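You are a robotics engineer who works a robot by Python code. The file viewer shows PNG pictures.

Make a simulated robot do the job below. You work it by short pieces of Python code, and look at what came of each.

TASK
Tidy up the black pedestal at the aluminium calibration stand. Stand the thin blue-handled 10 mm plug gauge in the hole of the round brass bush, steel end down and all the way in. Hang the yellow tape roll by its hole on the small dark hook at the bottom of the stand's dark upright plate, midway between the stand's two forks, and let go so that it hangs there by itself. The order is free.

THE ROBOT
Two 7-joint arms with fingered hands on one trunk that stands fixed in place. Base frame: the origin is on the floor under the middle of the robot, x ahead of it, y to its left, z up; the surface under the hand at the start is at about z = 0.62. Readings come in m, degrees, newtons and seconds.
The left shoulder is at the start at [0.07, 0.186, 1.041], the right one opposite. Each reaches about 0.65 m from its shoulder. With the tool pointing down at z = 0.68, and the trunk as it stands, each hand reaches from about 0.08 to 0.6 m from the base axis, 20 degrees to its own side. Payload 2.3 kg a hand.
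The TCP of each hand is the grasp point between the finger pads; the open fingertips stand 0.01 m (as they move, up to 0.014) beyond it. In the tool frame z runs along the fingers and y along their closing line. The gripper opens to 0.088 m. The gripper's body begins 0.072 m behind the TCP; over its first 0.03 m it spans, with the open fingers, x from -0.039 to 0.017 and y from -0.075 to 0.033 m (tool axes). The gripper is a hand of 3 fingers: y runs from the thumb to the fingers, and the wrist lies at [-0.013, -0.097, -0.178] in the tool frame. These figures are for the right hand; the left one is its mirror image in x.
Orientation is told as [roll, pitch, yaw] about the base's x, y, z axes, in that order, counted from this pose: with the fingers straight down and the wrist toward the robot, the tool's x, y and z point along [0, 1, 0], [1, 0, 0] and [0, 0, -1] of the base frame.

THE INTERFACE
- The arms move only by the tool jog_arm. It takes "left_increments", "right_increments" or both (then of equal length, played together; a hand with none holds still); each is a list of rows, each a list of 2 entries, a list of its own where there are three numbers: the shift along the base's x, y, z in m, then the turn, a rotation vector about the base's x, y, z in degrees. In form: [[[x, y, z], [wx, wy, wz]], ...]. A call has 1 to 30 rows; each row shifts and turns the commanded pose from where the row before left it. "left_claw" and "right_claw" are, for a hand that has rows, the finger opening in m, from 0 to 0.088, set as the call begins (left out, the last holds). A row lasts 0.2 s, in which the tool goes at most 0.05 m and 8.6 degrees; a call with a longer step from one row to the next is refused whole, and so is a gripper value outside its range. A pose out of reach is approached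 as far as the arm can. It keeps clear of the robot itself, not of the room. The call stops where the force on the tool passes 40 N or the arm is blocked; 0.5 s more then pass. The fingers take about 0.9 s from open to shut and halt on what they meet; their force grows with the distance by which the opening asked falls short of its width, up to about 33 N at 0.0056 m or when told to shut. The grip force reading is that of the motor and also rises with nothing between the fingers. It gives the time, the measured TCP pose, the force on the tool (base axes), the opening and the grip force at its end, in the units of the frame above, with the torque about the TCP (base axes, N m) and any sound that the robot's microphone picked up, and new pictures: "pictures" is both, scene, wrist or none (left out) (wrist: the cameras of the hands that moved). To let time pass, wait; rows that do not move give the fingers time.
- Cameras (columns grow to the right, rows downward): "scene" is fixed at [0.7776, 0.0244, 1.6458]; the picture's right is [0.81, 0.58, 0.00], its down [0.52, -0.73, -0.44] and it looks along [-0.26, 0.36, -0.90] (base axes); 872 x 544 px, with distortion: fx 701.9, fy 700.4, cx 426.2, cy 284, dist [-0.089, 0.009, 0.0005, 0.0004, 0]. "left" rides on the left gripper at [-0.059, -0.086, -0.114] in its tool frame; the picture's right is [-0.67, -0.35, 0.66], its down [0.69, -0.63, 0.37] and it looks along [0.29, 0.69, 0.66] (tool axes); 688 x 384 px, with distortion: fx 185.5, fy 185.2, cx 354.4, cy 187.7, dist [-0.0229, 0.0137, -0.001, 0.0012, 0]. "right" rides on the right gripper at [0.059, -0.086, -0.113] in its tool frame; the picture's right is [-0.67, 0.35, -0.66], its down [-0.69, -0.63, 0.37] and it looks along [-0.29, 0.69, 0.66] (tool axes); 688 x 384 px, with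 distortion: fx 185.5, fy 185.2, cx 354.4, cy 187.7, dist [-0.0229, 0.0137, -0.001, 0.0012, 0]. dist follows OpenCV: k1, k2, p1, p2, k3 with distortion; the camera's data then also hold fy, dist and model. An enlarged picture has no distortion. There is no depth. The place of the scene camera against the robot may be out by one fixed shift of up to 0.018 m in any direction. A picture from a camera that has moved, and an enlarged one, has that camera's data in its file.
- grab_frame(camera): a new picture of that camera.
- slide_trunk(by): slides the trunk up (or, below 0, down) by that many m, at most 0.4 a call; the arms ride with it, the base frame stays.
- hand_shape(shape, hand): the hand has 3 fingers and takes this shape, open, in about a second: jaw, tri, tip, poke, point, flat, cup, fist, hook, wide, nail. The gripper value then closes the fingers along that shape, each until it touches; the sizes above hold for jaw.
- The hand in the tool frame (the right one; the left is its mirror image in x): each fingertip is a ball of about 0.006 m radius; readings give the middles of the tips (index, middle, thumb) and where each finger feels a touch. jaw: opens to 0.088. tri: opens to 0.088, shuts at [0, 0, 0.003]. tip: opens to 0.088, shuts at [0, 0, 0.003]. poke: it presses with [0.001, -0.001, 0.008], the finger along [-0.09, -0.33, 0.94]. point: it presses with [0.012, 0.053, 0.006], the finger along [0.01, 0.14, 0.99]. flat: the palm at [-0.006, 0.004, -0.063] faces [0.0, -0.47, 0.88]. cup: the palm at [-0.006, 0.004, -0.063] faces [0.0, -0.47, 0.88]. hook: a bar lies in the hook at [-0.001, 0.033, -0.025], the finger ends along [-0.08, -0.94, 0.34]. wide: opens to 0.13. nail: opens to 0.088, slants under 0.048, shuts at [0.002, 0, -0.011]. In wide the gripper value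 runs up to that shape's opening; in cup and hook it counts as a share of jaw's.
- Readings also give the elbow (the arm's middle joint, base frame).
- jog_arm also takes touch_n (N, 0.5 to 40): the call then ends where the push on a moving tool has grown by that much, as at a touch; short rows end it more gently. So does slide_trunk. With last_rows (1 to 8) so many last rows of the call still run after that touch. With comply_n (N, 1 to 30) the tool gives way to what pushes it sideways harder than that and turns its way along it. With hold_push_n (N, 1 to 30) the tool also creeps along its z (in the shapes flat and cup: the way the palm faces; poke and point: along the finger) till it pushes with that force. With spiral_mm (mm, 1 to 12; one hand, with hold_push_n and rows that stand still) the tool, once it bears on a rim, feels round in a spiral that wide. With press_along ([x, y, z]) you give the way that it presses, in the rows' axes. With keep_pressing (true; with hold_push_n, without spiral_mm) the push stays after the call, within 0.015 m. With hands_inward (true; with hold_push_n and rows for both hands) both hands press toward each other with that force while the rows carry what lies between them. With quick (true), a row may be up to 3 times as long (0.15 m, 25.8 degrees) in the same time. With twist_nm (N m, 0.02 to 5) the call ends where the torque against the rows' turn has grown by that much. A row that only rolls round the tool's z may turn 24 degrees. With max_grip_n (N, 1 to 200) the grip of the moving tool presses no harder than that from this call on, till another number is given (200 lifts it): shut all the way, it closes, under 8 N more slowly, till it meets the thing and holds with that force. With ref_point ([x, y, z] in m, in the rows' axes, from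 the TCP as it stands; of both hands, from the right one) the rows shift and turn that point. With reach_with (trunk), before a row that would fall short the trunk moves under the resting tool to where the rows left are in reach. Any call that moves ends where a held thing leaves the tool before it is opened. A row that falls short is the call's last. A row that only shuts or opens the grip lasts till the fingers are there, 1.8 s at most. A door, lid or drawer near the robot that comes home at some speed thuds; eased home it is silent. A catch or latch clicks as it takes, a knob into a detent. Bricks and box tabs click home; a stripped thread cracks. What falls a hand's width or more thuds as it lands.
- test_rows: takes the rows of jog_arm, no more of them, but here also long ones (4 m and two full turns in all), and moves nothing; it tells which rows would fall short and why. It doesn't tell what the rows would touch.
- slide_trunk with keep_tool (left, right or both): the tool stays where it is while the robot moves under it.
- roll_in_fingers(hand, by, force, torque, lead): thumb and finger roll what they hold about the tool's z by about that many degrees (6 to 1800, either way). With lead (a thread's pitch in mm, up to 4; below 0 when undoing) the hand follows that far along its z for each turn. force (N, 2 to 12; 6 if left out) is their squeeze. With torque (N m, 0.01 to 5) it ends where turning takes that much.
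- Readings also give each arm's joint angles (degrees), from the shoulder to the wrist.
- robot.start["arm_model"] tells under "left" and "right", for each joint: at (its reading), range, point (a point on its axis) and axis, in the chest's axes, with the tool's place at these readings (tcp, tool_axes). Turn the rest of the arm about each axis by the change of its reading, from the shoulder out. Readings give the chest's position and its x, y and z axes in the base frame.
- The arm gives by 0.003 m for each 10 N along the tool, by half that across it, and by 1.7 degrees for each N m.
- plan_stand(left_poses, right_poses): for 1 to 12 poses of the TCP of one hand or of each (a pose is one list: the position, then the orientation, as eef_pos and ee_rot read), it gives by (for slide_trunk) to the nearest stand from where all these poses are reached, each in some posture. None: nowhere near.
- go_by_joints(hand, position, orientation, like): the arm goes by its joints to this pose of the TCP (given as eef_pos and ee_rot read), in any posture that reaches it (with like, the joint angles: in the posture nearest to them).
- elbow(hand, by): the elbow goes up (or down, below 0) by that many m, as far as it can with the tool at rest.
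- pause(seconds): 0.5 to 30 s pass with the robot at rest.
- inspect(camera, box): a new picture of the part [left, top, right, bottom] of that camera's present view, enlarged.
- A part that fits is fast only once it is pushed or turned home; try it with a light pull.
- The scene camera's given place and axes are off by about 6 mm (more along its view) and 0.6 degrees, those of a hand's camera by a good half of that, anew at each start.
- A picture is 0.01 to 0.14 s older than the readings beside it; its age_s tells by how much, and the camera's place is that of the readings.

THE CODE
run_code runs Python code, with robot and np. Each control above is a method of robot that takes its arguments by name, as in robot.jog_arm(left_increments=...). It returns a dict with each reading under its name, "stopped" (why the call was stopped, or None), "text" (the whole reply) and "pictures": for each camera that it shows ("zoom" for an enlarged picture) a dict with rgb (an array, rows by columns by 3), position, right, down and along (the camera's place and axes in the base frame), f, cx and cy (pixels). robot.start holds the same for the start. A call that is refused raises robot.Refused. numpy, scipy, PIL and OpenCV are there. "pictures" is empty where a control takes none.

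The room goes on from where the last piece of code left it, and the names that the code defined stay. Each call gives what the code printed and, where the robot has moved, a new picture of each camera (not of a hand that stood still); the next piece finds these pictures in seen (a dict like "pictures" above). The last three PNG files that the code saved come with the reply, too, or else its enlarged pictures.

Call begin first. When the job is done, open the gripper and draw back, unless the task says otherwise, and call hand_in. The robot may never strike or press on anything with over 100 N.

Request:
begin()

```text
The code runs in /workdir/runs/start0.
clock: 0.0
left_eef_pos: [0.3319, 0.3108, 1.0221]
left_ee_rot: [-0.1, 0.1, 0.0]
left_wrist_force: [-0.3, 0.6, -0.9]
left_torque: [0.0, 0.0, 0.01]
left_gripper_width: 0.0877
left_finger_force: 0.1
left_shape: jaw
left_fingertips: [[-0.0051, 0.0486, 0.0017], [0.0088, 0.0498, 0.0036], [-0.0002, -0.0495, 0.0016]]
left_joint angles: [159.9, -19.6, -64.0, 118.6, -112.7, 64.9, 93.3]
left_elbow: [0.158, 0.1287, 1.248]
right_eef_pos: [0.4315, 0.0106, 1.018]
right_ee_rot: [0.0, 0.1, 0.1]
right_wrist_force: [0.5, -0.3, -0.7]
right_torque: [0.01, -0.04, 0.02]
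right_gripper_width: 0.0873
right_finger_force: 0.0
right_shape: jaw
right_fingertips: [[0.0049, 0.0489, 0.0029], [-0.0091, 0.0501, 0.0035], [-0.0009, -0.0498, 0.0007]]
right_joint angles: [138.3, 6.2, 67.0, 85.9, 103.4, 69.4, -105.0]
right_elbow: [0.2292, -0.1912, 1.2066]
trunk travel left (down, up): [-0.599, 0.241]
chest position: [0.0051, 0.0015, 1.0408]
chest axes: [[1.0, 0.0, -0.004], [0.0, 1.0, -0.0012], [0.004, 0.0012, 1.0]]
at 0 s; pictures: scene, right, left
```

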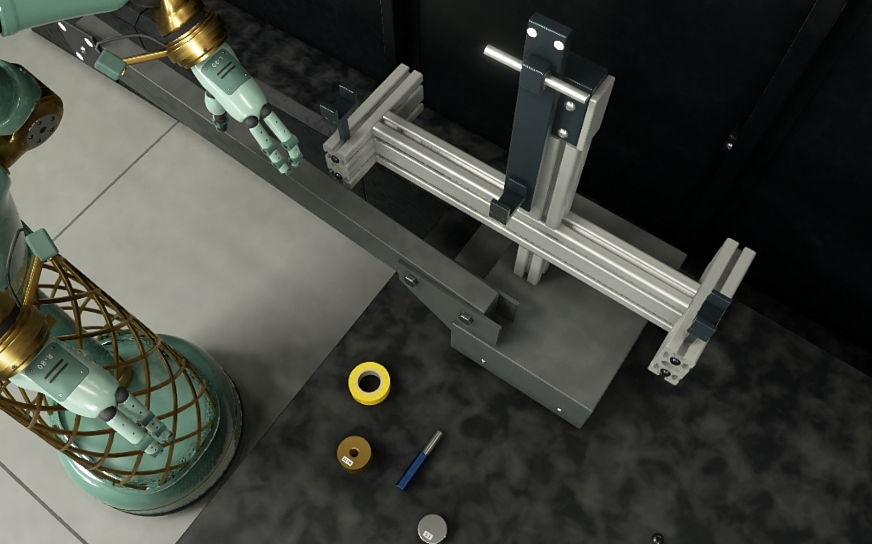

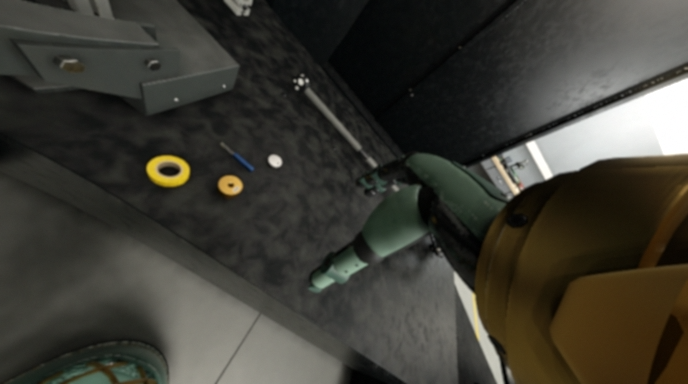

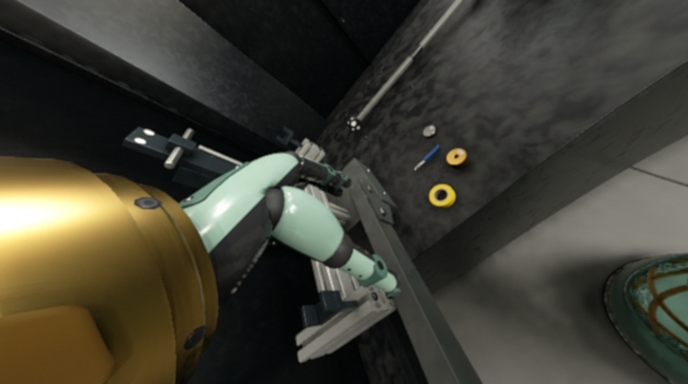

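```python
import json
print(robot.start.keys())
print(json.dumps(robot.start['arm_model'], default=str))
for k,v in robot.start['pictures'].items():
    print(k, {a:(b if a!='rgb' else b.shape) for a,b in v.items()})
r=robot.inspect(camera='scene', box=[320,340,480,544])
z1=r['pictures']['zoom']
print({a:(b if a!='rgb' else b.shape) for a,b in z1.items()})
r=robot.inspect(camera='scene', box=[440,140,590,290])
z2=r['pictures']['zoom']
r=robot.inspect(camera='scene', box=[300,0,780,440])
```

```text
dict_keys(['stopped', 'text', 'clock', 'left_eef_pos', 'left_ee_rot', 'left_wrist_force', 'left_torque', 'left_gripper_width', 'left_finger_force', 'left_shape', 'left_fingertips', 'left_joint angles', 'left_elbow', 'right_eef_pos', 'right_ee_rot', 'right_wrist_force', 'right_torque', 'right_gripper_width', 'right_finger_force', 'right_shape', 'right_fingertips', 'right_joint angles', 'right_elbow', 'trunk travel left (down, up)', 'chest position', 'chest axes', 'pictures', 'arm_model'])
{"left": {"at": [159.9, -19.6, -64.01, 118.58, -112.66, 64.91, 93.27], "range": [[-66.0, 170.0], [-23.0, 147.0], [-147.0, 147.0], [2.0, 144.0], [-164.0, 164.0], [-115.0, 115.0], [-172.0, 172.0]], "point": [[0.0658, 0.1309, 0.0001], [0.0658, 0.1847, 0.0002], [0.0878, 0.1616, 0.061], [0.1509, 0.1272, 0.206], [0.1832, 0.1908, 0.2048], [0.2261, 0.3207, 0.1611], [0.2595, 0.3208, 0.1174]], "axis": [[0.0, -1.0, -0.0012], [-0.9405, -0.0004, 0.3398], [-0.3201, 0.3366, -0.8856], [-0.7955, 0.4122, 0.4442], [-0.2987, -0.9045, 0.3044], [-0.793, 0.0578, -0.6064], [-0.6075, -0.0009, 0.7943]], "slides": [false, false, false, false, false, false, false], "tcp": [0.3242, 0.3082, -0.0161], "tool_axes": [[0.0, 1.0, 0.0011], [1.0, 0.0, 0.0071], [0.0071, 0.0011, -1.0]]}, "right": {"at": [138.25, 6.23, 66.97, 85.89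, 103.41, 69.45, -105.05], "range": [[-66.0, 170.0], [-23.0, 147.0], [-147.0, 147.0], [2.0, 144.0], [-164.0, 164.0], [-115.0, 115.0], [-172.0, 172.0]], "point": [[0.0658, -0.1335, -0.0002], [0.0658, -0.1872, -0.0002], [0.111, -0.1947, 0.0508], [0.2248, -0.1911, 0.1658], [0.2667, -0.134, 0.1745], [0.325, -0.004, 0.1558], [0.3584, -0.0039, 0.1121]], "axis": [[0.0, -1.0, -0.0012], [0.7488, 0.0008, -0.6628], [0.6589, -0.1093, 0.7443], [-0.661, 0.3881, 0.6422], [0.4054, 0.9049, -0.1296], [-0.7675, 0.2599, -0.586], [0.6073, 0.0021, -0.7945]], "slides": [false, false, false, false, false, false, false], "tcp": [0.423, 0.0091, -0.0213], "tool_axes": [[-0.0011, 1.0, 0.0019], [1.0, 0.0011, 0.0069], [0.0069, 0.0019, -1.0]]}}
scene {'position': array([0.7776, 0.0244, 1.6458]), 'right': array([0.8114, 0.5845, 0.    ]), 'down': array([ 0.5243, -0.7278, -0.4421]), 'along': array([-0.2584,  0.3587, -0.897 ]), 'f': 701.9, 'cx': 426.2, 'cy': 284.0, 'fy': 700.4, 'dist': array([-0.089 ,  0.009 ,  0.0005,  0.0004,  0.    ]), 'model': 'radial', 'age_s': 0.014, 'rgb': (544, 872, 3)}
right {'position': array([0.346 , 0.0706, 1.1309]), 'right': array([ 0.3493, -0.6697,  0.6554]), 'down': array([-0.6286, -0.6862, -0.3661]), 'along': array([ 0.6948, -0.2841, -0.6606]), 'f': 185.5, 'cx': 354.4, 'cy': 187.7, 'fy': 185.2, 'dist': array([-0.0229,  0.0137, -0.001 ,  0.0012,  0.    ]), 'model': 'radial', 'age_s': 0.028, 'rgb': (384, 688, 3)}
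left {'position': array([0.2458, 0.2517, 1.1351]), 'right': array([-0.349 , -0.6712, -0.6539]), 'down': array([-0.6296,  0.6848, -0.3669]), 'along': array([ 0.694 ,  0.2837, -0.6617]), 'f': 185.5, 'cx': 354.4, 'cy': 187.7, 'fy': 185.2, 'dist': array([-0.0229,  0.0137, -0.001 ,  0.0012,  0.    ]), 'model': 'radial', 'age_s': 0.042, 'rgb': (384, 688, 3)}
{'position': array([0.7776, 0.0244, 1.6458]), 'right': array([0.8114, 0.5845, 0.    ]), 'down': array([ 0.5243, -0.7278, -0.4421]), 'along': array([-0.2584,  0.3587, -0.897 ]), 'f': 1838.3, 'cx': 505.8, 'cy': -147.1, 'age_s': 0.014, 'rgb': (545, 872, 3)}
at 0 s; pictures: 002_zoom.png, 003_zoom.png, 004_zoom.png
```

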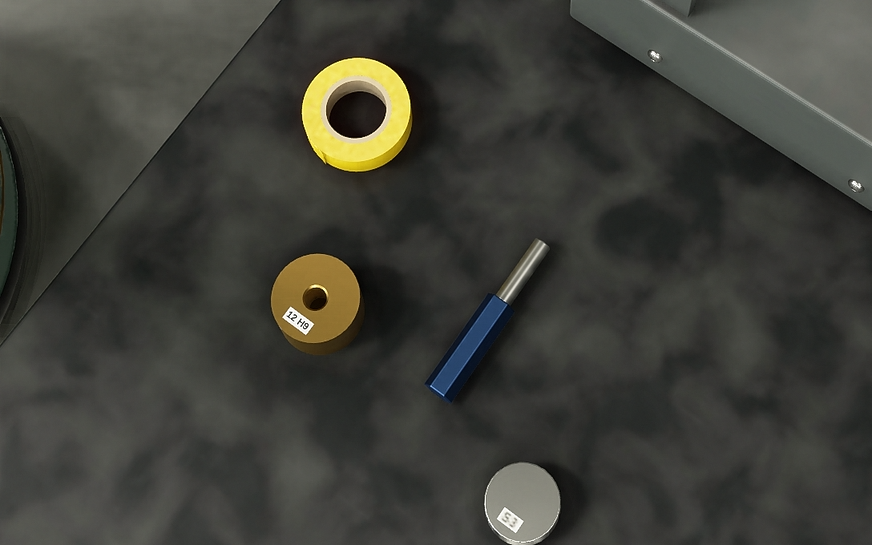

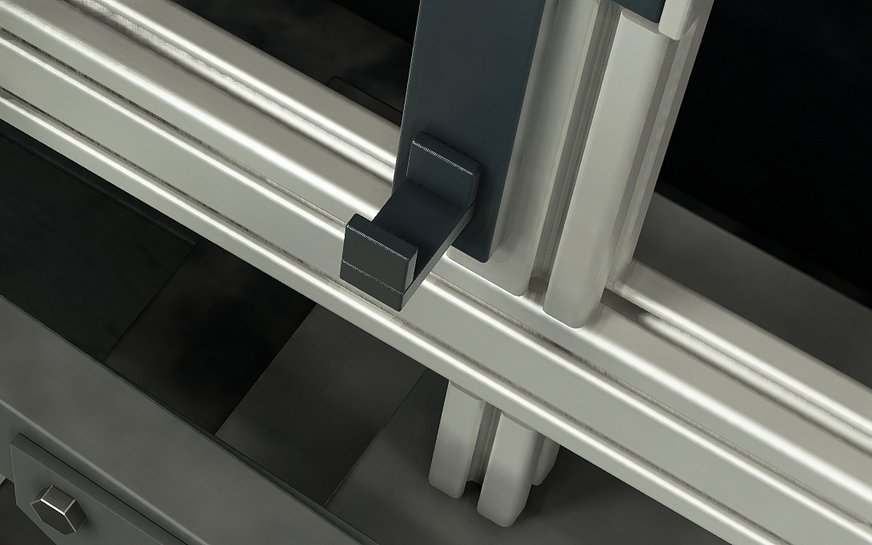

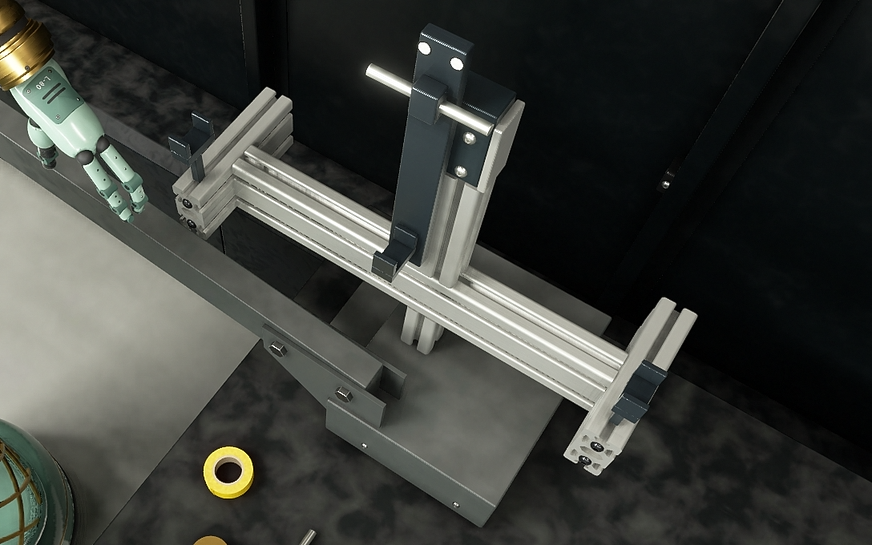

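```python
import cv2
from PIL import Image
from scipy.spatial.transform import Rotation as Rot
np.set_printoptions(precision=4, suppress=True)
def ray(c,u,v):
    f=c['f']; fy=c.get('fy',f)
    if 'dist' in c and c['dist'] is not None:
        K=np.array([[f,0,c['cx']],[0,fy,c['cy']],[0,0,1]])
        p=cv2.undistortPointsIter(np.array([[[u,v]]],float),K,np.array(c['dist']),None,None,(3,100,1e-9))[0,0] if hasattr(cv2,'undistortPointsIter') else cv2.undistortPoints(np.array([[[u,v]]],float),K,np.array(c['dist']))[0,0]
    else:
        p=[(u-c['cx'])/f,(v-c['cy'])/fy]
    d=np.array(c['along'])+p[0]*np.array(c['right'])+p[1]*np.array(c['down'])
    return np.array(c['position']),d/np.linalg.norm(d)
def proj(c,P):
    P=np.atleast_2d(P)-np.array(c['position'])
    x=P@np.array(c['right']);y=P@np.array(c['down']);z=P@np.array(c['along'])
    x=x/z;y=y/z
    if 'dist' in c:
        k1,k2,p1,p2,k3=c['dist'];r2=x*x+y*y
        rad=1+k1*r2+k2*r2**2+k3*r2**3
        x,y=x*rad+2*p1*x*y+p2*(r2+2*x*x),y*rad+p1*(r2+2*y*y)+2*p2*x*y
    return np.squeeze(np.c_[c['f']*x+c['cx'],c.get('fy',c['f'])*y+c['cy']])
def tri(obs):
    A=np.zeros((3,3));b=np.zeros(3);rs=[]
    for c,u,v in obs:
        o,d=ray(c,u,v);M=np.eye(3)-np.outer(d,d);A+=M;b+=M@o;rs.append((o,M))
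    P=np.linalg.solve(A,b)
    return P,[round(float(np.linalg.norm(M@(P-o))),4) for o,M in rs]
def onz(c,u,v,z):
    o,d=ray(c,u,v);return o+d*(z-o[2])/d[2]
S=robot.start['pictures']
s,R_,L_=S['scene'],S['right'],S['left']
print('tape',tri([(s,369,381),(R_,168,169),(L_,442,194)]))
print('bush',tri([(s,353,453),(R_,230,184),(L_,456,156)]))
print('steel',tri([(s,439,433),(R_,221,143),(L_,415,169)]))
print('blue',tri([(s,400,488),(R_,253,169),(L_,439,146)]))
print('s3',tri([(s,432,527),(R_,275,160),(L_,429,131)]))
r=robot.inspect(camera='left', box=[100,100,420,380]);zl=r['pictures']['zoom']
r=robot.inspect(camera='right', box=[130,110,310,220]);zr=r['pictures']['zoom']
r=robot.inspect(camera='right', box=[0,0,340,200]);zr2=r['pictures']['zoom']
```

```text
tape (array([0.5069, 0.2491, 0.6261]), [0.0028, 0.0052, 0.0031])
bush (array([0.5594, 0.1484, 0.6397]), [0.0033, 0.005, 0.0021])
steel (array([0.6399, 0.2489, 0.6179]), [0.0029, 0.0041, 0.0023])
blue (array([0.6417, 0.1486, 0.6197]), [0.0014, 0.0027, 0.0015])
s3 (array([0.7111, 0.1299, 0.6267]), [0.0009, 0.0025, 0.0018])
at 0 s; pictures: 005_zoom.png, 006_zoom.png, 007_zoom.png
```

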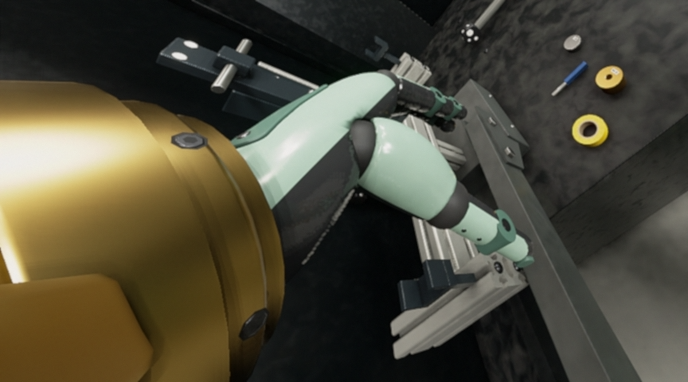

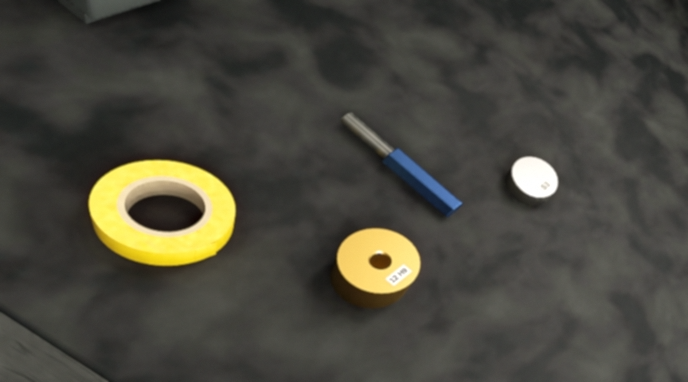

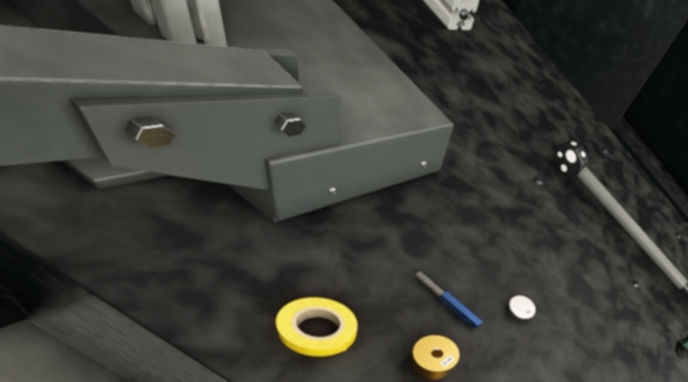

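```python
print('dotA',tri([(s,532,32),(L_,139,141)]),tri([(s,532,32),(L_,148,132)]))
print('dotB',tri([(s,559,45),(L_,139,141)]),tri([(s,559,45),(L_,148,132)]))
print('rod end',tri([(s,486,50),(L_,168,166)]), tri([(s,587,99),(L_,191,131)]))
print('bolt1',tri([(s,410,280),(R_,70,65)]),'bolt2',tri([(s,465,318),(R_,154,65)]))
print('screw1',tri([(s,483,361),(R_,176,100)]),'screw2',tri([(s,559,409),(R_,222,85)]))
print('box corner top',tri([(s,591,411),(R_,239,65)]),'bot',tri([(s,580,428),(R_,233,89)]))
print('box corner top',tri([(s,451,325),(R_,141,84)]),'bot',tri([(s,453,347),(R_,147,115)]))
print('ext end',tri([(s,675,361),(R_,245,3)]))
print('ext end L',tri([(s,335,160),(L_,375,297)]))
for p in [(395,274),(185,544)]: print(onz(s,*p,0.61))
for z in [0.85,0.9,0.95,1.0]: print(onz(s,499,203,z))
r=robot.inspect(camera='scene', box=[300,50,440,200])
r=robot.inspect(camera='scene', box=[470,0,630,150])
r=robot.inspect(camera='scene', box=[380,230,600,440])
```

```text
dotA (array([0.5694, 0.4784, 1.1825]), [0.0038, 0.0038]) (array([0.5754, 0.4685, 1.1846]), [0.0027, 0.0027])
dotB (array([0.5921, 0.4887, 1.1809]), [0.0105, 0.0105]) (array([0.5983, 0.4782, 1.1831]), [0.0035, 0.0035])
rod end (array([0.528 , 0.4701, 1.1434]), [0.0048, 0.0048]) (array([0.6407, 0.4704, 1.1448]), [0.0025, 0.0025])
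bolt1 (array([0.499 , 0.3723, 0.7604]), [0.0022, 0.0022]) bolt2 (array([0.5936, 0.3725, 0.7494]), [0.001, 0.001])
screw1 (array([0.6333, 0.3732, 0.6385]), [0.0016, 0.0016]) screw2 (array([0.7666, 0.3768, 0.6389]), [0.0025, 0.0025])
box corner top (array([0.8055, 0.3754, 0.7056]), [0.001, 0.001]) bot (array([0.8084, 0.3759, 0.6131]), [0.0006, 0.0006])
box corner top (array([0.5726, 0.372 , 0.7053]), [0.0046, 0.0046]) bot (array([0.5762, 0.3777, 0.6053]), [0.0029, 0.0029])
ext end (array([0.859 , 0.445 , 0.8178]), [0.0057, 0.0057])
ext end L (array([0.33  , 0.4309, 0.8491]), [0.005, 0.005])
[0.4264 0.4234 0.61  ]
[ 0.4423 -0.0957  0.61  ]
[0.5566 0.4985 0.85  ]
[0.5705 0.4687 0.9   ]
[0.5844 0.4389 0.95  ]
[0.5983 0.4091 1.    ]
at 0 s; pictures: 008_zoom.png, 009_zoom.png, 010_zoom.png
```

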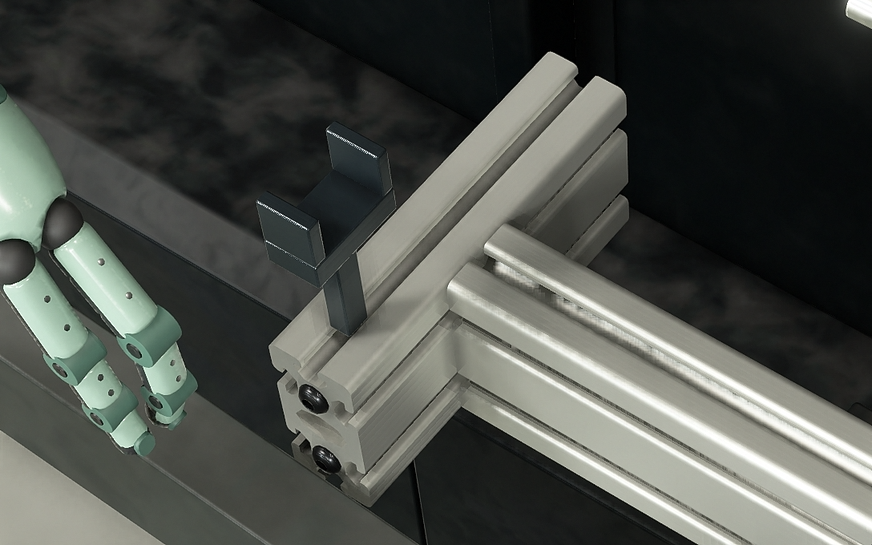

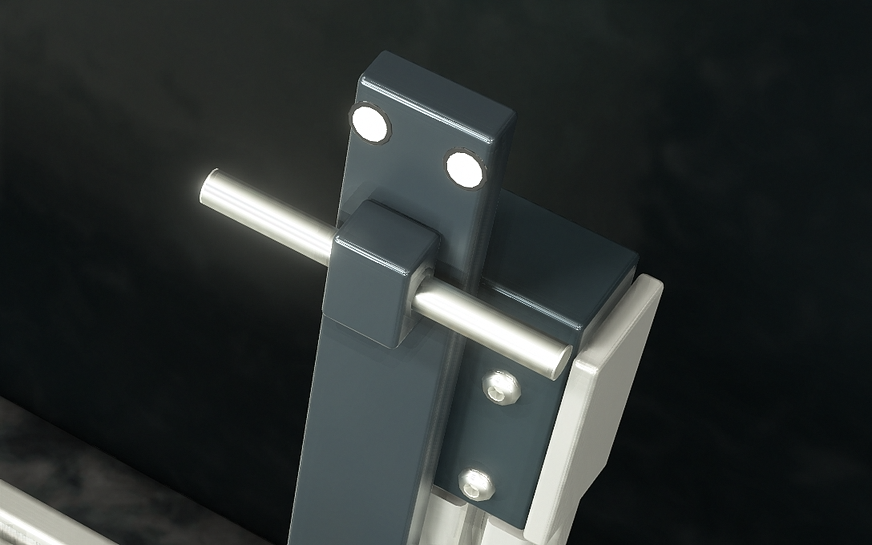

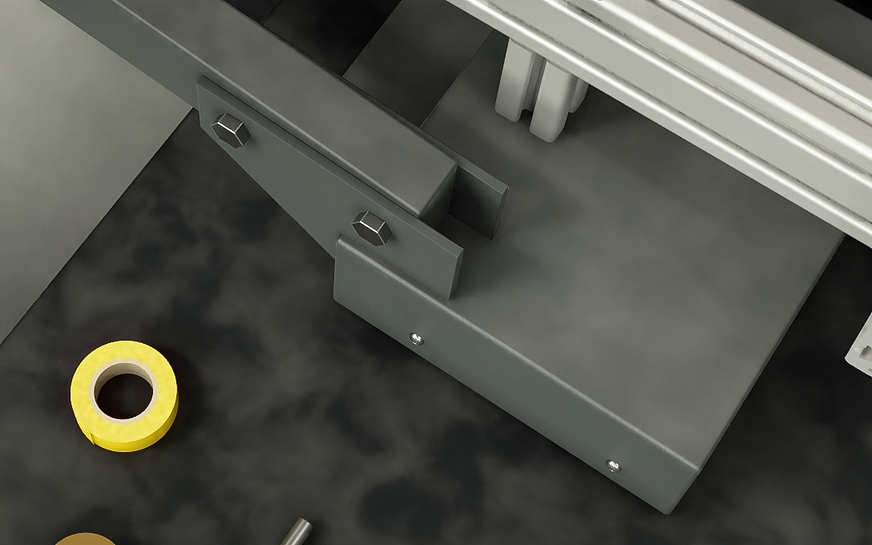

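```python
R0=np.array([[0,1,0],[1,0,0],[0,0,-1.]]).T
def e2R(e): return Rot.from_euler('xyz',e,degrees=True).as_matrix()@R0
def R2e(R): return Rot.from_matrix(R@R0.T).as_euler('xyz',degrees=True)
def rv(v): return Rot.from_rotvec(np.radians(v)).as_matrix()
st=dict(robot.start)
def upd(r):
    for k,v in r.items():
        if k not in('pictures',): st[k]=v
    return r
def pose(h): return np.array(st[h+'_eef_pos']),e2R(st[h+'_ee_rot'])
def rows_to(h,p,R,step=0.03,astep=6,frm=None):
    p0,Rc=frm if frm is not None else pose(h)
    d=np.array(p)-p0; w=Rot.from_matrix(R@Rc.T).as_rotvec(degrees=True)
    n=int(max(1,np.ceil(np.linalg.norm(d)/step),np.ceil(np.linalg.norm(w)/astep)))
    return [[(d/n).tolist(),(w/n).tolist()] for _ in range(n)]
def show(h):
    print(h,'pos',st[h+'_eef_pos'],'rot',st[h+'_ee_rot'],'F',st[h+'_wrist_force'],'T',st[h+'_torque'],'w',st[h+'_gripper_width'],'gf',st[h+'_finger_force'],'q',st[h+'_joint angles'],'elb',st[h+'_elbow'],'stopped',st['stopped'])
def move(h,p,R=None,step=0.03,astep=6,quiet=False,**kw):
    if R is None: R=pose(h)[1]
    R=np.array(R)
    if R.shape==(3,): R=e2R(R)
    rows=rows_to(h,p,R,step,astep)
    for i in range(0,len(rows),30):
        r=upd(robot.jog_arm(**{h+'_increments':rows[i:i+30]},**kw))
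        if r['stopped']: print('STOP',r['text']);break
    if not quiet: show(h)
    return r
AM=robot.start['arm_model']
def fk(h,q):
    m=AM[h];T=np.eye(4);pts=[]
    for i in range(7):
        a=np.array(m['axis'][i]);a=a/np.linalg.norm(a);p=np.array(m['point'][i])
        pts.append(T[:3,:3]@p+T[:3,3])
        Ri=Rot.from_rotvec(a*np.radians(q[i]-m['at'][i])).as_matrix()
        Ti=np.eye(4);Ti[:3,:3]=Ri;Ti[:3,3]=p-Ri@p;T=T@Ti
    return T[:3,:3]@np.array(m['tcp'])+T[:3,3],T[:3,:3]@np.array(m['tool_axes']).T,np.array(pts)
import time
tests={
'tape0':[0.507,0.249,0.62,0,0,0],
'gauge0':[0.641,0.18,0.618,0,0,0],
'gauge10':[0.641,0.18,0.618,0,-10,0],
'gauge15':[0.641,0.18,0.618,0,-15,0],
'gauge20':[0.641,0.18,0.618,0,-20,0],
'hook':[0.585,0.46,0.94,90,0,0],
'hookpre':[0.585,0.38,0.94,90,0,0],
'ins60':[0.559,0.148,0.68,-90,0,60],
'ins45':[0.559,0.148,0.68,-90,0,45],
'ins30':[0.559,0.148,0.68,-90,0,30],
}
for k,v in tests.items():
    try: print(k,robot.plan_stand(left_poses=[v])['text'])
    except Exception as e: print(k,'ERR',e)
```

```text
tape0 by: -0.2
gauge0 by: None
gauge10 by: None
gauge15 by: None
gauge20 by: -0.3
hook by: None
hookpre by: -0.1
ins60 by: -0.2
ins45 by: -0.2
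ins30 by: -0.3
at 0 s; pictures: scene
```

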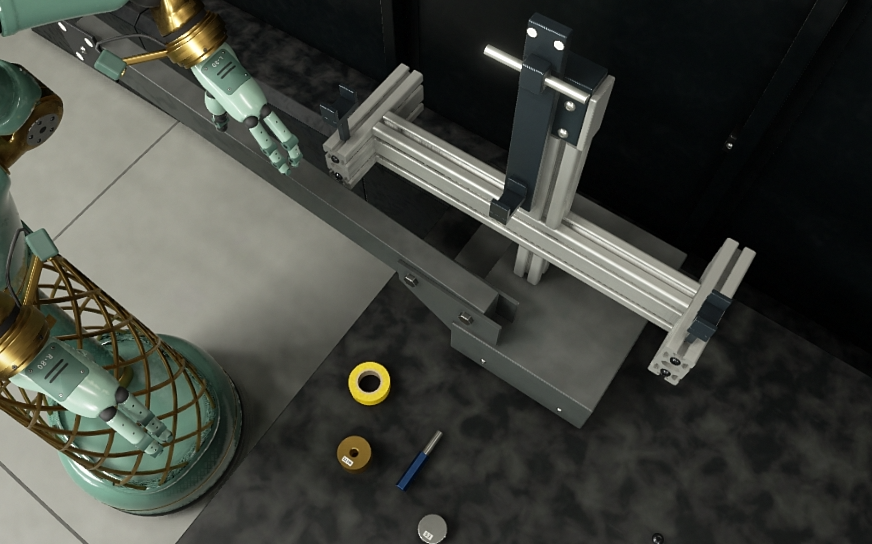

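```python
def ony(c,u,v,y):
    o,d=ray(c,u,v);return o+d*(y-o[1])/d[1]
def onx(c,u,v,x):
    o,d=ray(c,u,v);return o+d*(x-o[0])/d[0]
for p in [(484,310),(400,253),(300,187),(200,122),(395,273),(300,208),(180,122),(35,32)]: print(p,ony(s,*p,0.378))
ds=[]
for q4 in [2,10,20,30,40,60]:
    q=list(AM['left']['at']);q[3]=q4
    p,R,pts=fk('left',q);print(q4,np.linalg.norm(pts[5]-pts[1]), R.T@(pts[5]-p))
def test(h,p,R,frm=None):
    R=np.array(R)
    if R.shape==(3,): R=e2R(R)
    rows=rows_to(h,p,R,0.05,8,frm)
    r=robot.test_rows(**{h+'_increments':rows});print(r['text']);return r
r=test('left',[0.52,0.32,1.0],[90,0,-8])
print(r.keys())
for yaw in [-3,-5,-8,-12]:
    print(yaw,robot.plan_stand(left_poses=[[0.585,0.465,0.94,90,0,yaw]])['text'])
```

```text
(484, 310) [0.6174 0.378  0.7955]
(400, 253) [0.4788 0.378  0.8052]
(300, 187) [0.3007 0.378  0.8122]
(200, 122) [0.1016 0.378  0.817 ]
(395, 273) [0.4666 0.378  0.7313]
(300, 208) [0.2862 0.378  0.7431]
(180, 122) [0.0392 0.378  0.7734]
(35, 32) [-0.3449  0.378   0.7609]
2 0.44073326799558776 [ 0.0127 -0.0968 -0.1779]
10 0.44233796711317985 [ 0.0127 -0.0968 -0.1779]
20 0.4413182256250687 [ 0.0127 -0.0968 -0.1779]
30 0.43694516774781633 [ 0.0127 -0.0968 -0.1779]
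40 0.42925223915780614 [ 0.0127 -0.0968 -0.1779]
60 0.40416716962351124 [ 0.0127 -0.0968 -0.1779]
left hand would fall short: row 2, 3, 4, 5, 6, 7, 8, 9, 10, 11, 12 (row 2: the arm would meet the robot's body; short by 0.007 m and 3.0 degrees; another posture of the arm reaches the last pose; with reach_with the robot looks for a place from which the rows are in reach)
left fingertips at the last pose, as now bent (base frame): [[0.569, 0.314, 0.996], [0.57, 0.315, 1.01], [0.47, 0.327, 1.001]]
dict_keys(['stopped', 'text', 'left hand would fall short', 'left fingertips at the last pose, as now bent (base frame)', 'pictures'])
-3 by: None
-5 by: -0.1
-8 by: -0.1
-12 by: -0.1
at 0 s; pictures: scene
```

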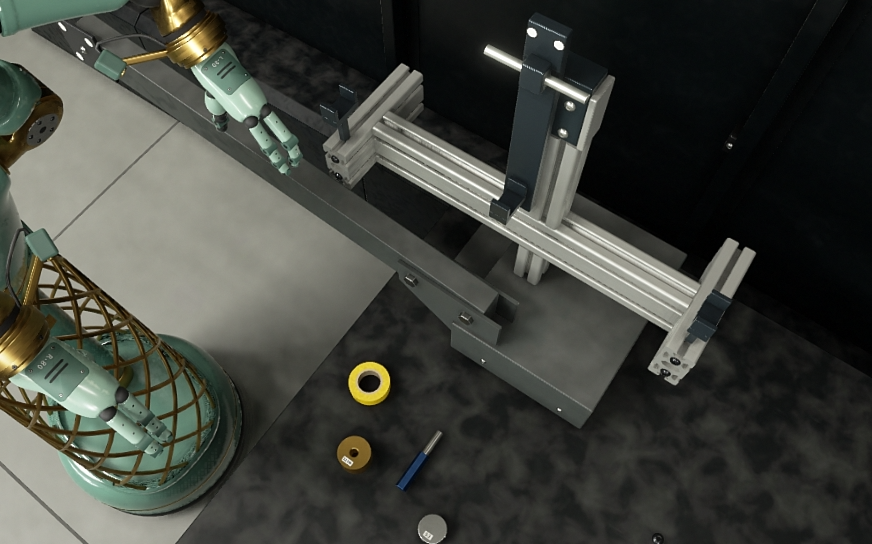

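```python
from scipy.optimize import least_squares
def chest(dz=0):
    return np.array(st['chest position'])+[0,0,dz], np.array(st['chest axes']).T
def iks(h,p,R,cz=None,n=60,seed=0):
    R=np.array(R)
    if R.shape==(3,): R=e2R(R)
    c,C=chest()
    if cz is not None: c[2]=cz
    pl=C.T@(np.array(p)-c);Rl=C.T@R
    rg=np.array(AM[h]['range']);rng=np.random.default_rng(seed);out=[]
    def f(q):
        a,B,_=fk(h,q);return np.r_[(a-pl)*100,Rot.from_matrix(B@Rl.T).as_rotvec()*20]
    for i in range(n):
        q0=rng.uniform(rg[:,0]+5,rg[:,1]-5)
        r=least_squares(f,q0,bounds=(rg[:,0],rg[:,1]),max_nfev=40)
        if r.cost<1e-3:
            pts=fk(h,r.x)[2]@C.T+c
            out.append((r.x,pts[3],pts[5],np.min(np.minimum(r.x-rg[:,0],rg[:,1]-r.x))))
    return out
r=test('right',[0.38,-0.2,1.018],[0,0,0])
if 'fall short' not in r['text']:
    move('right',[0.38,-0.2,1.018],[0,0,0])
r=test('left',[0.52,0.32,1.0],[90,0,-8])
r=test('left',[0.48,0.25,0.95],[0,0,0])
```

```text
every row is in reach
right fingertips at the last pose, as now bent (base frame): [[0.427, -0.195, 1.015], [0.428, -0.209, 1.014], [0.328, -0.2, 1.016]]
right pos [0.3783, -0.2005, 1.0168] rot [0.0, 0.1, 0.1] F [-0.7, 0.6, 0.7] T [0.0, 0.01, 0.0] w 0.0874 gf 0.1 q [153.8, 58.3, 57.0, 120.0, 97.3, 74.8, -123.4] elb [0.1428, -0.3691, 1.1549] stopped None
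left hand would fall short: row 2, 3, 4, 5, 6, 7, 8, 9, 10, 11, 12 (row 2: the arm would meet the robot's body; short by 0.006 m and 3.0 degrees; another posture of the arm reaches the last pose; with reach_with the robot looks for a place from which the rows are in reach)
left fingertips at the last pose, as now bent (base frame): [[0.566, 0.315, 0.994], [0.567, 0.316, 1.008], [0.468, 0.328, 0.999]]
every row is in reach
left fingertips at the last pose, as now bent (base frame): [[0.527, 0.245, 0.947], [0.528, 0.259, 0.946], [0.428, 0.25, 0.948]]
at 3 s; pictures: scene, right
```

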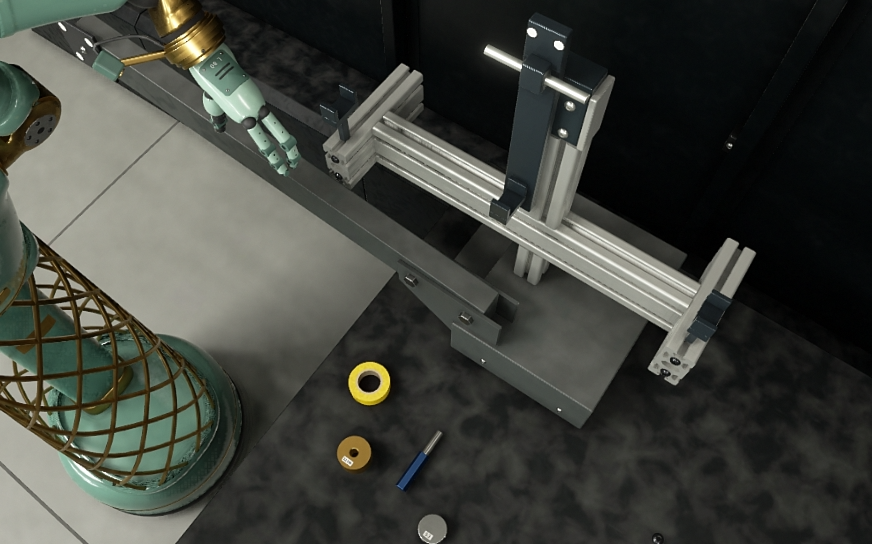

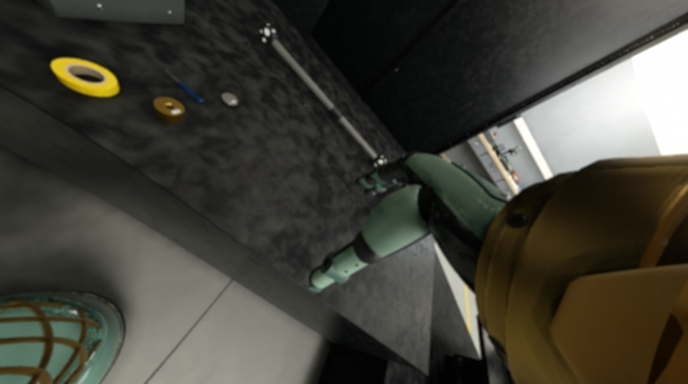

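```python
t=time.time()
for nm,p,e,cz in [('tape',[0.507,0.249,0.62],[0,0,0],0.84),('hook',[0.585,0.46,0.94],[90,0,-6],0.94),('gauge',[0.641,0.18,0.618],[0,-20,0],0.76),('ins',[0.559,0.148,0.68],[-90,0,50],0.84)]:
    o=iks('left',p,e,cz,n=25)
    print(nm)
    for q,el,w,mg in sorted(o,key=lambda a:-a[3])[:8]: print('  ',np.round(q),el,w,round(mg))
print(time.time()-t)
```

```text
tape
   [ 107.   49.   52.   86. -106.  -38.   50.] [0.2303 0.3433 0.8761] [0.4102 0.2617 0.7979] 58
   [ 114.   45.   41.   86. -102.  -32.   53.] [0.2347 0.3335 0.8938] [0.4101 0.2617 0.7979] 56
   [120.  38.  27.  86. -96. -23.  56.] [0.2416 0.3153 0.9155] [0.4102 0.2617 0.7979] 50
   [  88.   54.   82.   86. -115.  -51.   43.] [0.2224 0.3546 0.8327] [0.4102 0.2617 0.7979] 49
   [ 122.   33.   20.   86.   89.   17. -123.] [0.246  0.3018 0.9266] [0.4101 0.2618 0.7978] 48
   [ 117.   41.   34.   86.   81.   27. -125.] [0.2382 0.3246 0.9056] [0.4101 0.2618 0.7978] 47
   [  73.   53.  105.   86.   58.   60. -142.] [0.2186 0.3536 0.8007] [0.4101 0.2618 0.7978] 30
   [ 125.   16.   -1.   86. -151.    3.  134.] [0.2609 0.2486 0.9485] [0.4101 0.2617 0.7979] 13
hook
   [ 117.   10.  -14.   52.   60.   36. -135.] [0.2791 0.2297 1.0208] [0.4701 0.2933 0.9528] 33
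   [ 114.    3.  -31.   52.   72.   29. -129.] [0.2854 0.2077 1.0135] [0.4701 0.2933 0.9528] 26
   [  80.   -7. -117.   52.  -94.   16.  118.] [0.2969 0.1773 0.9118] [0.4701 0.2932 0.9527] 16
   [ 111.   32.   39.   52. -152.  -54.   20.] [0.2625 0.2935 0.9975] [0.4701 0.2932 0.9527] 12
   [ 74.  34. 136.  52. -22.  56. 158.] [0.2643 0.2979 0.9002] [0.4701 0.2933 0.9527] 11
   [ 110.   34.   43.   52.   25.   54. -162.] [0.2617 0.2968 0.9937] [0.4701 0.2933 0.9527] 10
   [  71.    1. -143.   52.  -73.   28.  122.] [0.2914 0.2004 0.885 ] [0.4701 0.2932 0.9527] 4
   [ 83.  39. 110.  52.  -8.  58. 169.] [0.2601 0.3103 0.9254] [0.4701 0.2933 0.9527] 3
gauge
   [  90.   24.   86.   48. -121.  -38.   41.] [0.2868 0.2567 0.7599] [0.4892 0.1927 0.7521] 43
   [106.  17.  41.  48. -90. -21.  51.] [0.2881 0.2357 0.8054] [0.4892 0.1927 0.7521] 40
   [107.  16.  38.  48. -87. -19.  51.] [0.2882 0.2327 0.8081] [0.4892 0.1927 0.7521] 39
   [  97.   23.   68.   48.   70.   31. -134.] [0.2872 0.2528 0.7794] [0.4891 0.1928 0.752 ] 38
   [107.  15.  36.  48. -85. -18.  51.] [0.2883 0.2311 0.8094] [0.4892 0.1927 0.7521] 38
   [  96.   23.   70.   48.   69.   32. -134.] [0.2872 0.2535 0.7774] [0.4891 0.1928 0.752 ] 38
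   [  93.   24.   78.   48.   64.   35. -136.] [0.287  0.2557 0.7687] [0.4891 0.1928 0.752 ] 36
   [ 110.   12.   25.   48.  108.   14. -133.] [0.2887 0.2198 0.8168] [0.4891 0.1928 0.752 ] 35
ins
   [ 66.  44.  80.  92. -39.  55.  31.] [0.2316 0.3269 0.7635] [0.3605 0.1882 0.6673] 52
   [ 76.  42.  65.  92. -35.  60.  39.] [0.2459 0.3205 0.7876] [0.3605 0.1882 0.6673] 52
   [ 87.  36.  48.  92. -30.  66.  49.] [0.2621 0.3055 0.8145] [0.3605 0.1882 0.6673] 49
   [ 87.  36.  48.  92. -30.  66.  49.] [0.2626 0.3049 0.8153] [0.3605 0.1882 0.6673] 49
   [ 48.  43. 106.  92. -43.  46.  18.] [0.2084 0.325  0.7243] [0.3605 0.1882 0.6672] 41
   [ 37.  40. 123.  92. -44.  39.   7.] [0.1932 0.3153 0.6984] [0.3605 0.1882 0.6672] 24
   [  76.   42.   65.   92.  144.  -60. -141.] [0.2455 0.3207 0.7868] [0.3605 0.1881 0.6672] 20
   [  82.   39.   55.   92.  147.  -63. -135.] [0.255  0.3133 0.8025] [0.3605 0.1881 0.6672] 17
14.919924020767212
at 3 s; pictures: none, as the robot has not moved
```

```python
move('left',[0.48,0.25,0.98],[0,0,0])
upd(robot.slide_trunk(by=-0.09));show('left');print(st['chest position'])
views=[]
def grab(cam):
    r=robot.grab_frame(camera=cam);return r['pictures'][cam]
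def zoom(cam,box):
    r=robot.inspect(camera=cam,box=[int(round(b)) for b in box]);return r['pictures']['zoom']
def zoomat(cam,P,hw=57,c=None):
    c=c or grab(cam);u,v=proj(c,P)
    H,W=c['rgb'].shape[:2];hh=hw*H/W
    u=np.clip(u,hw,W-hw);v=np.clip(v,hh,H-hh)
    return zoom(cam,[u-hw,v-hh,u+hw,v+hh])
r=test('left',[0.56,0.33,0.95],[90,0,-8])
```

```text
left pos [0.4781, 0.2499, 0.9802] rot [0.0, 0.1, 0.0] F [0.0, 0.0, -0.6] T [-0.02, 0.01, 0.02] w 0.0879 gf 0.1 q [145.9, -14.2, -37.1, 92.5, -113.8, 44.0, 121.0] elb [0.2112, 0.1432, 1.2182] stopped None
left pos [0.4779, 0.2496, 0.891] rot [0.0, 0.1, 0.0] F [-0.1, 0.4, 0.1] T [-0.02, -0.01, -0.03] w 0.0879 gf 0.2 q [146.2, -13.9, -36.4, 92.8, -114.2, 43.2, 121.0] elb [0.2109, 0.144, 1.129] stopped None
[0.0035, -0.0014, 0.9531]
left hand would fall short: row 5, 6, 7, 8, 9, 10, 11, 12 (row 5: the arm would meet the robot's body; short by 0.01 m and 8.0 degrees; another posture of the arm reaches the last pose; with reach_with the robot looks for a place from which the rows are in reach)
left fingertips at the last pose, as now bent (base frame): [[0.608, 0.325, 0.944], [0.609, 0.326, 0.958], [0.51, 0.338, 0.949]]
at 7 s; pictures: scene, right, left
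```

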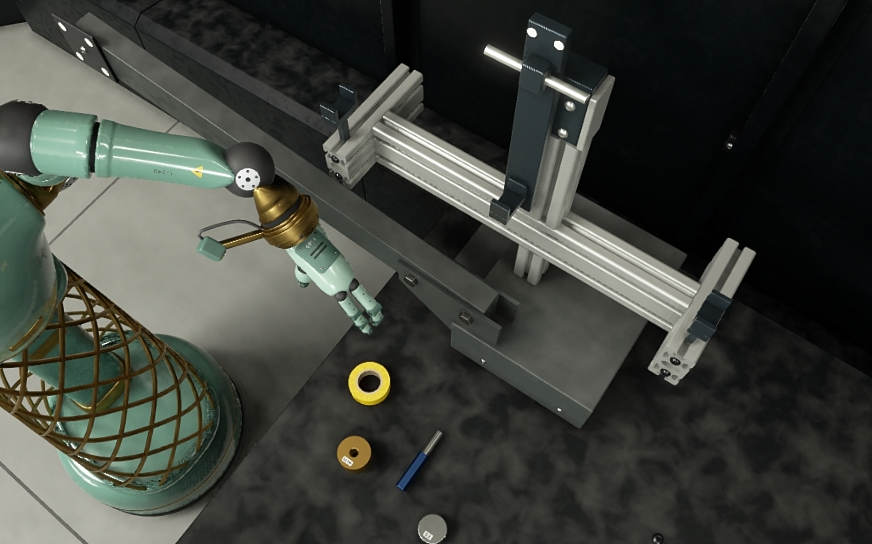

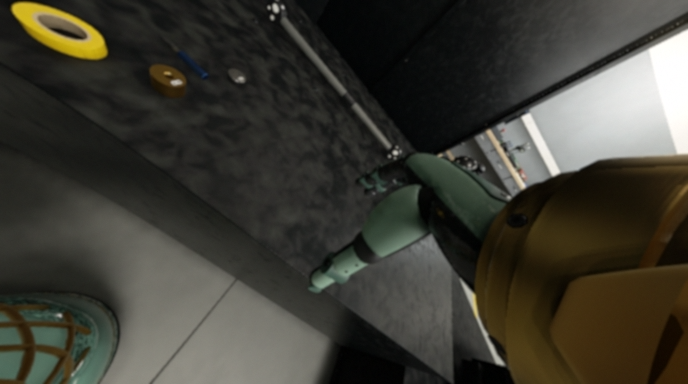

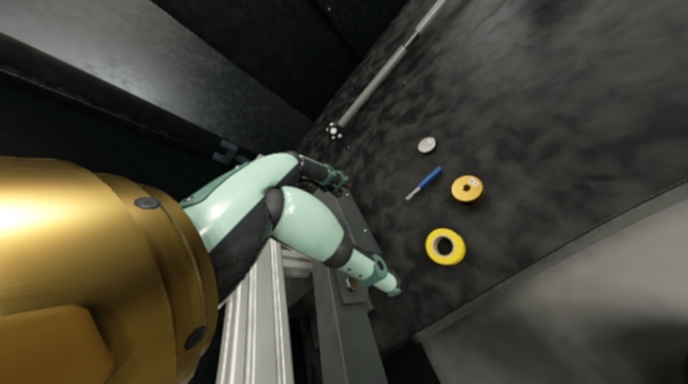

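```python
p,R=pose('left')
o=iks('left',p,R,n=30)
for q,el,w,mg in sorted(o,key=lambda a:a[1][1]): print('  ',np.round(q),el,w,round(mg))
c=grab('left')
A1=zoomat('left',[0.507,0.249,0.62],57,c)
A2=zoomat('left',[0.60,0.18,0.62],57,c)
```

```text
[ 148.   -9.  -30.   91. -123.   39.  126.] [0.2078 0.1593 1.1353] [0.3814 0.2623 1.069 ] 14
   [151.  -1. -21.  91.  40. -32. -44.] [0.1979 0.186  1.1439] [0.3814 0.2624 1.069 ] 19
   [ 152.   35.   19.   91.  123.   39. -154.] [0.1785 0.307  1.1135] [0.3813 0.2623 1.069 ] 18
   [140.  49.  46.  91. -80. -56.  35.] [0.1861 0.3457 1.0668] [0.3814 0.2623 1.0691] 30
   [133.  53.  57.  91. -86. -61.  36.] [0.1904 0.3533 1.0499] [0.3814 0.2623 1.0691] 37
   [121.  56.  74.  91. -94. -70.  36.] [0.1982 0.36   1.0244] [0.3814 0.2623 1.0691] 45
   [  99.   56.  106.   91. -105.  -83.   34.] [0.2133 0.3601 0.9836] [0.3814 0.2623 1.0691] 32
   [ 109.   57.   92.   91.   80.   77. -145.] [0.2062 0.3617 1.0015] [0.3813 0.2624 1.069 ] 27
at 7 s; pictures: 038_zoom.png, 039_zoom.png
```

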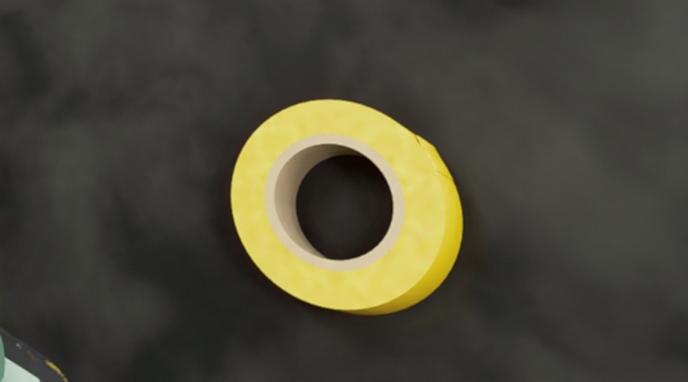

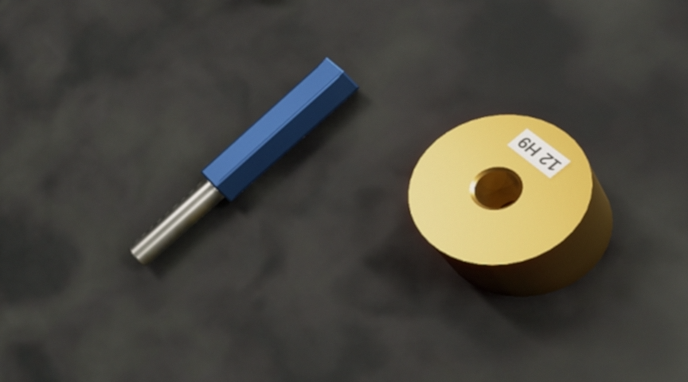

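```python
def ik_near(h,p,R,q0,cz=None,w=0.002):
    R=np.array(R)
    if R.shape==(3,): R=e2R(R)
    c,C=chest()
    if cz is not None: c[2]=cz
    pl=C.T@(np.array(p)-c);Rl=C.T@R
    rg=np.array(AM[h]['range']);q0=np.array(q0,float)
    def f(q):
        a,B,_=fk(h,q);return np.r_[(a-pl)*100,Rot.from_matrix(B@Rl.T).as_rotvec()*20,(q-q0)*w]
    r=least_squares(f,np.clip(q0,rg[:,0]+1,rg[:,1]-1),bounds=(rg[:,0],rg[:,1]))
    return r.x,np.linalg.norm(r.fun[:6])
def fkw(h,q,cz=None):
    c,C=chest()
    if cz is not None: c[2]=cz
    a,B,pts=fk(h,q);return C@a+c,C@B,pts@C.T+c
qa=np.array(st['left_joint angles'])
qb,e=ik_near('left',[0.48,0.2,0.90],[0,0,0],[140,35,35,88,-80,-45,40]);print(qb,e)
for t in np.linspace(0,1,9):
    a,B,pts=fkw('left',qa+(qb-qa)*t);print(a,R2e(B).round(),'elb',pts[3],'cam',a+B@[-0.059,-0.086,-0.114])
```

```text
[144.7701  36.7211  38.2387  91.9898 -73.0127 -49.9041  42.4303] 0.00012114854980695677
[0.4731 0.248  0.8933] [ 0. -0.  0.] elb [0.2101 0.1412 1.1301] cam [0.3868 0.1888 1.0069]
[0.5006 0.2403 0.8812] [ 0. -7. -3.] elb [0.2139 0.1632 1.131 ] cam [0.3996 0.1852 0.9844]
[0.5216 0.2329 0.8746] [  1. -12.  -3.] elb [0.216  0.185  1.1304] cam [0.4116 0.1777 0.968 ]
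[0.535  0.227  0.8721] [  1. -15.  -2.] elb [0.2165 0.2066 1.1284] cam [0.4214 0.1682 0.9586]
[0.5402 0.2223 0.8722] [  2. -16.   1.] elb [0.2154 0.2279 1.1251] cam [0.4277 0.1583 0.9565]
[0.537  0.2178 0.8743] [  2. -14.   3.] elb [0.2127 0.2488 1.1207] cam [0.4291 0.1495 0.9613]
[0.5254 0.2125 0.8789] [  2. -11.   4.] elb [0.2084 0.2693 1.115 ] cam [0.4244 0.1428 0.9728]
[0.5062 0.2062 0.8871] [ 1. -6.  3.] elb [0.2024 0.2892 1.108 ] cam [0.4129 0.1394 0.9906]
[0.48 0.2  0.9 ] [ 0. -0. -0.] elb [0.1948 0.3084 1.0998] cam [0.394 0.141 1.014]
at 7 s; pictures: none, as the robot has not moved
```

```python
r=upd(robot.go_by_joints(hand='left',position=[0.48,0.2,0.90],orientation=[0,0,0],like=[float(x) for x in qb]));show('left')
r=test('left',[0.56,0.33,0.95],[90,0,-8])
```

```text
left pos [0.4788, 0.2016, 0.9005] rot [-0.1, -0.1, 0.1] F [0.5, 0.2, -0.5] T [0.01, -0.02, -0.02] w 0.0879 gf 0.0 q [148.1, 35.0, 34.5, 93.7, -70.5, -47.7, 42.6] elb [0.1867, 0.3082, 1.1065] stopped None
every row is in reach
left fingertips at the last pose, as now bent (base frame): [[0.61, 0.324, 0.944], [0.612, 0.325, 0.958], [0.512, 0.336, 0.949]]
at 10 s; pictures: scene, left
```

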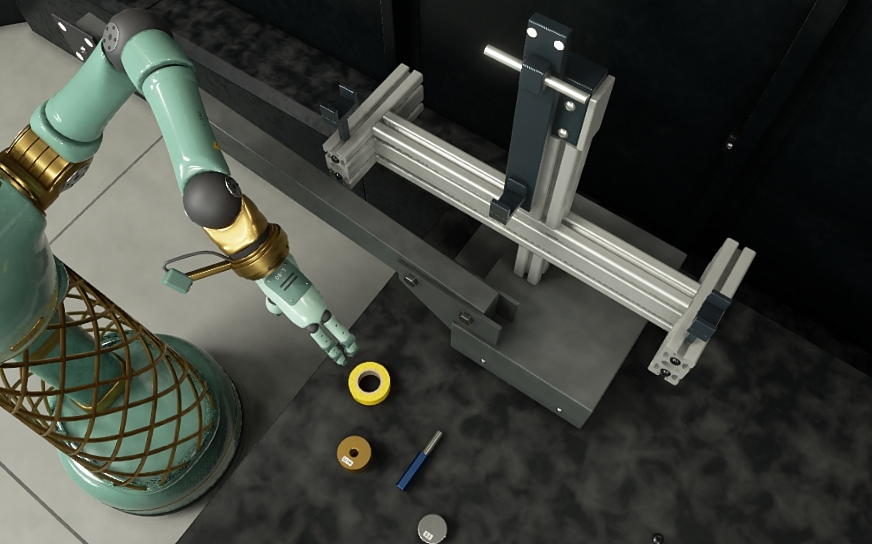

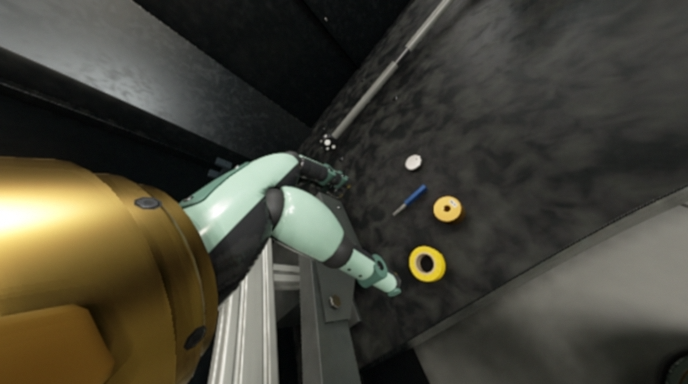

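```python
c=grab('left')
B1=zoomat('left',[0.507,0.249,0.62],57,c)
B2=zoomat('left',[0.60,0.18,0.62],57,c)
move('left',[0.52,0.265,0.925],Rot.from_rotvec(0.5*Rot.from_matrix(e2R([90,0,-8])@R0.T).as_rotvec()).as_matrix()@R0)
move('left',[0.56,0.33,0.95],[90,0,-8])
c=grab('left')
H1=zoomat('left',[0.585,0.455,0.94],57,c)
```

```text
left pos [0.5217, 0.2609, 0.9253] rot [45.3, -1.4, -3.8] F [0.2, 0.1, 0.3] T [0.0, 0.04, 0.03] w 0.0879 gf 0.0 q [143.7, 12.3, 24.1, 84.1, -90.2, -55.5, 38.8] elb [0.2191, 0.2255, 1.1217] stopped None
left pos [0.5614, 0.3321, 0.9485] rot [89.6, 0.2, -8.3] F [-0.7, 0.3, -0.2] T [0.01, -0.01, 0.01] w 0.0879 gf 0.0 q [130.7, 0.1, 3.9, 80.7, -122.3, -60.1, 47.8] elb [0.2583, 0.1855, 1.0842] stopped None
at 13 s; pictures: scene, left, 044_zoom.png, 045_zoom.png, 049_zoom.png
```

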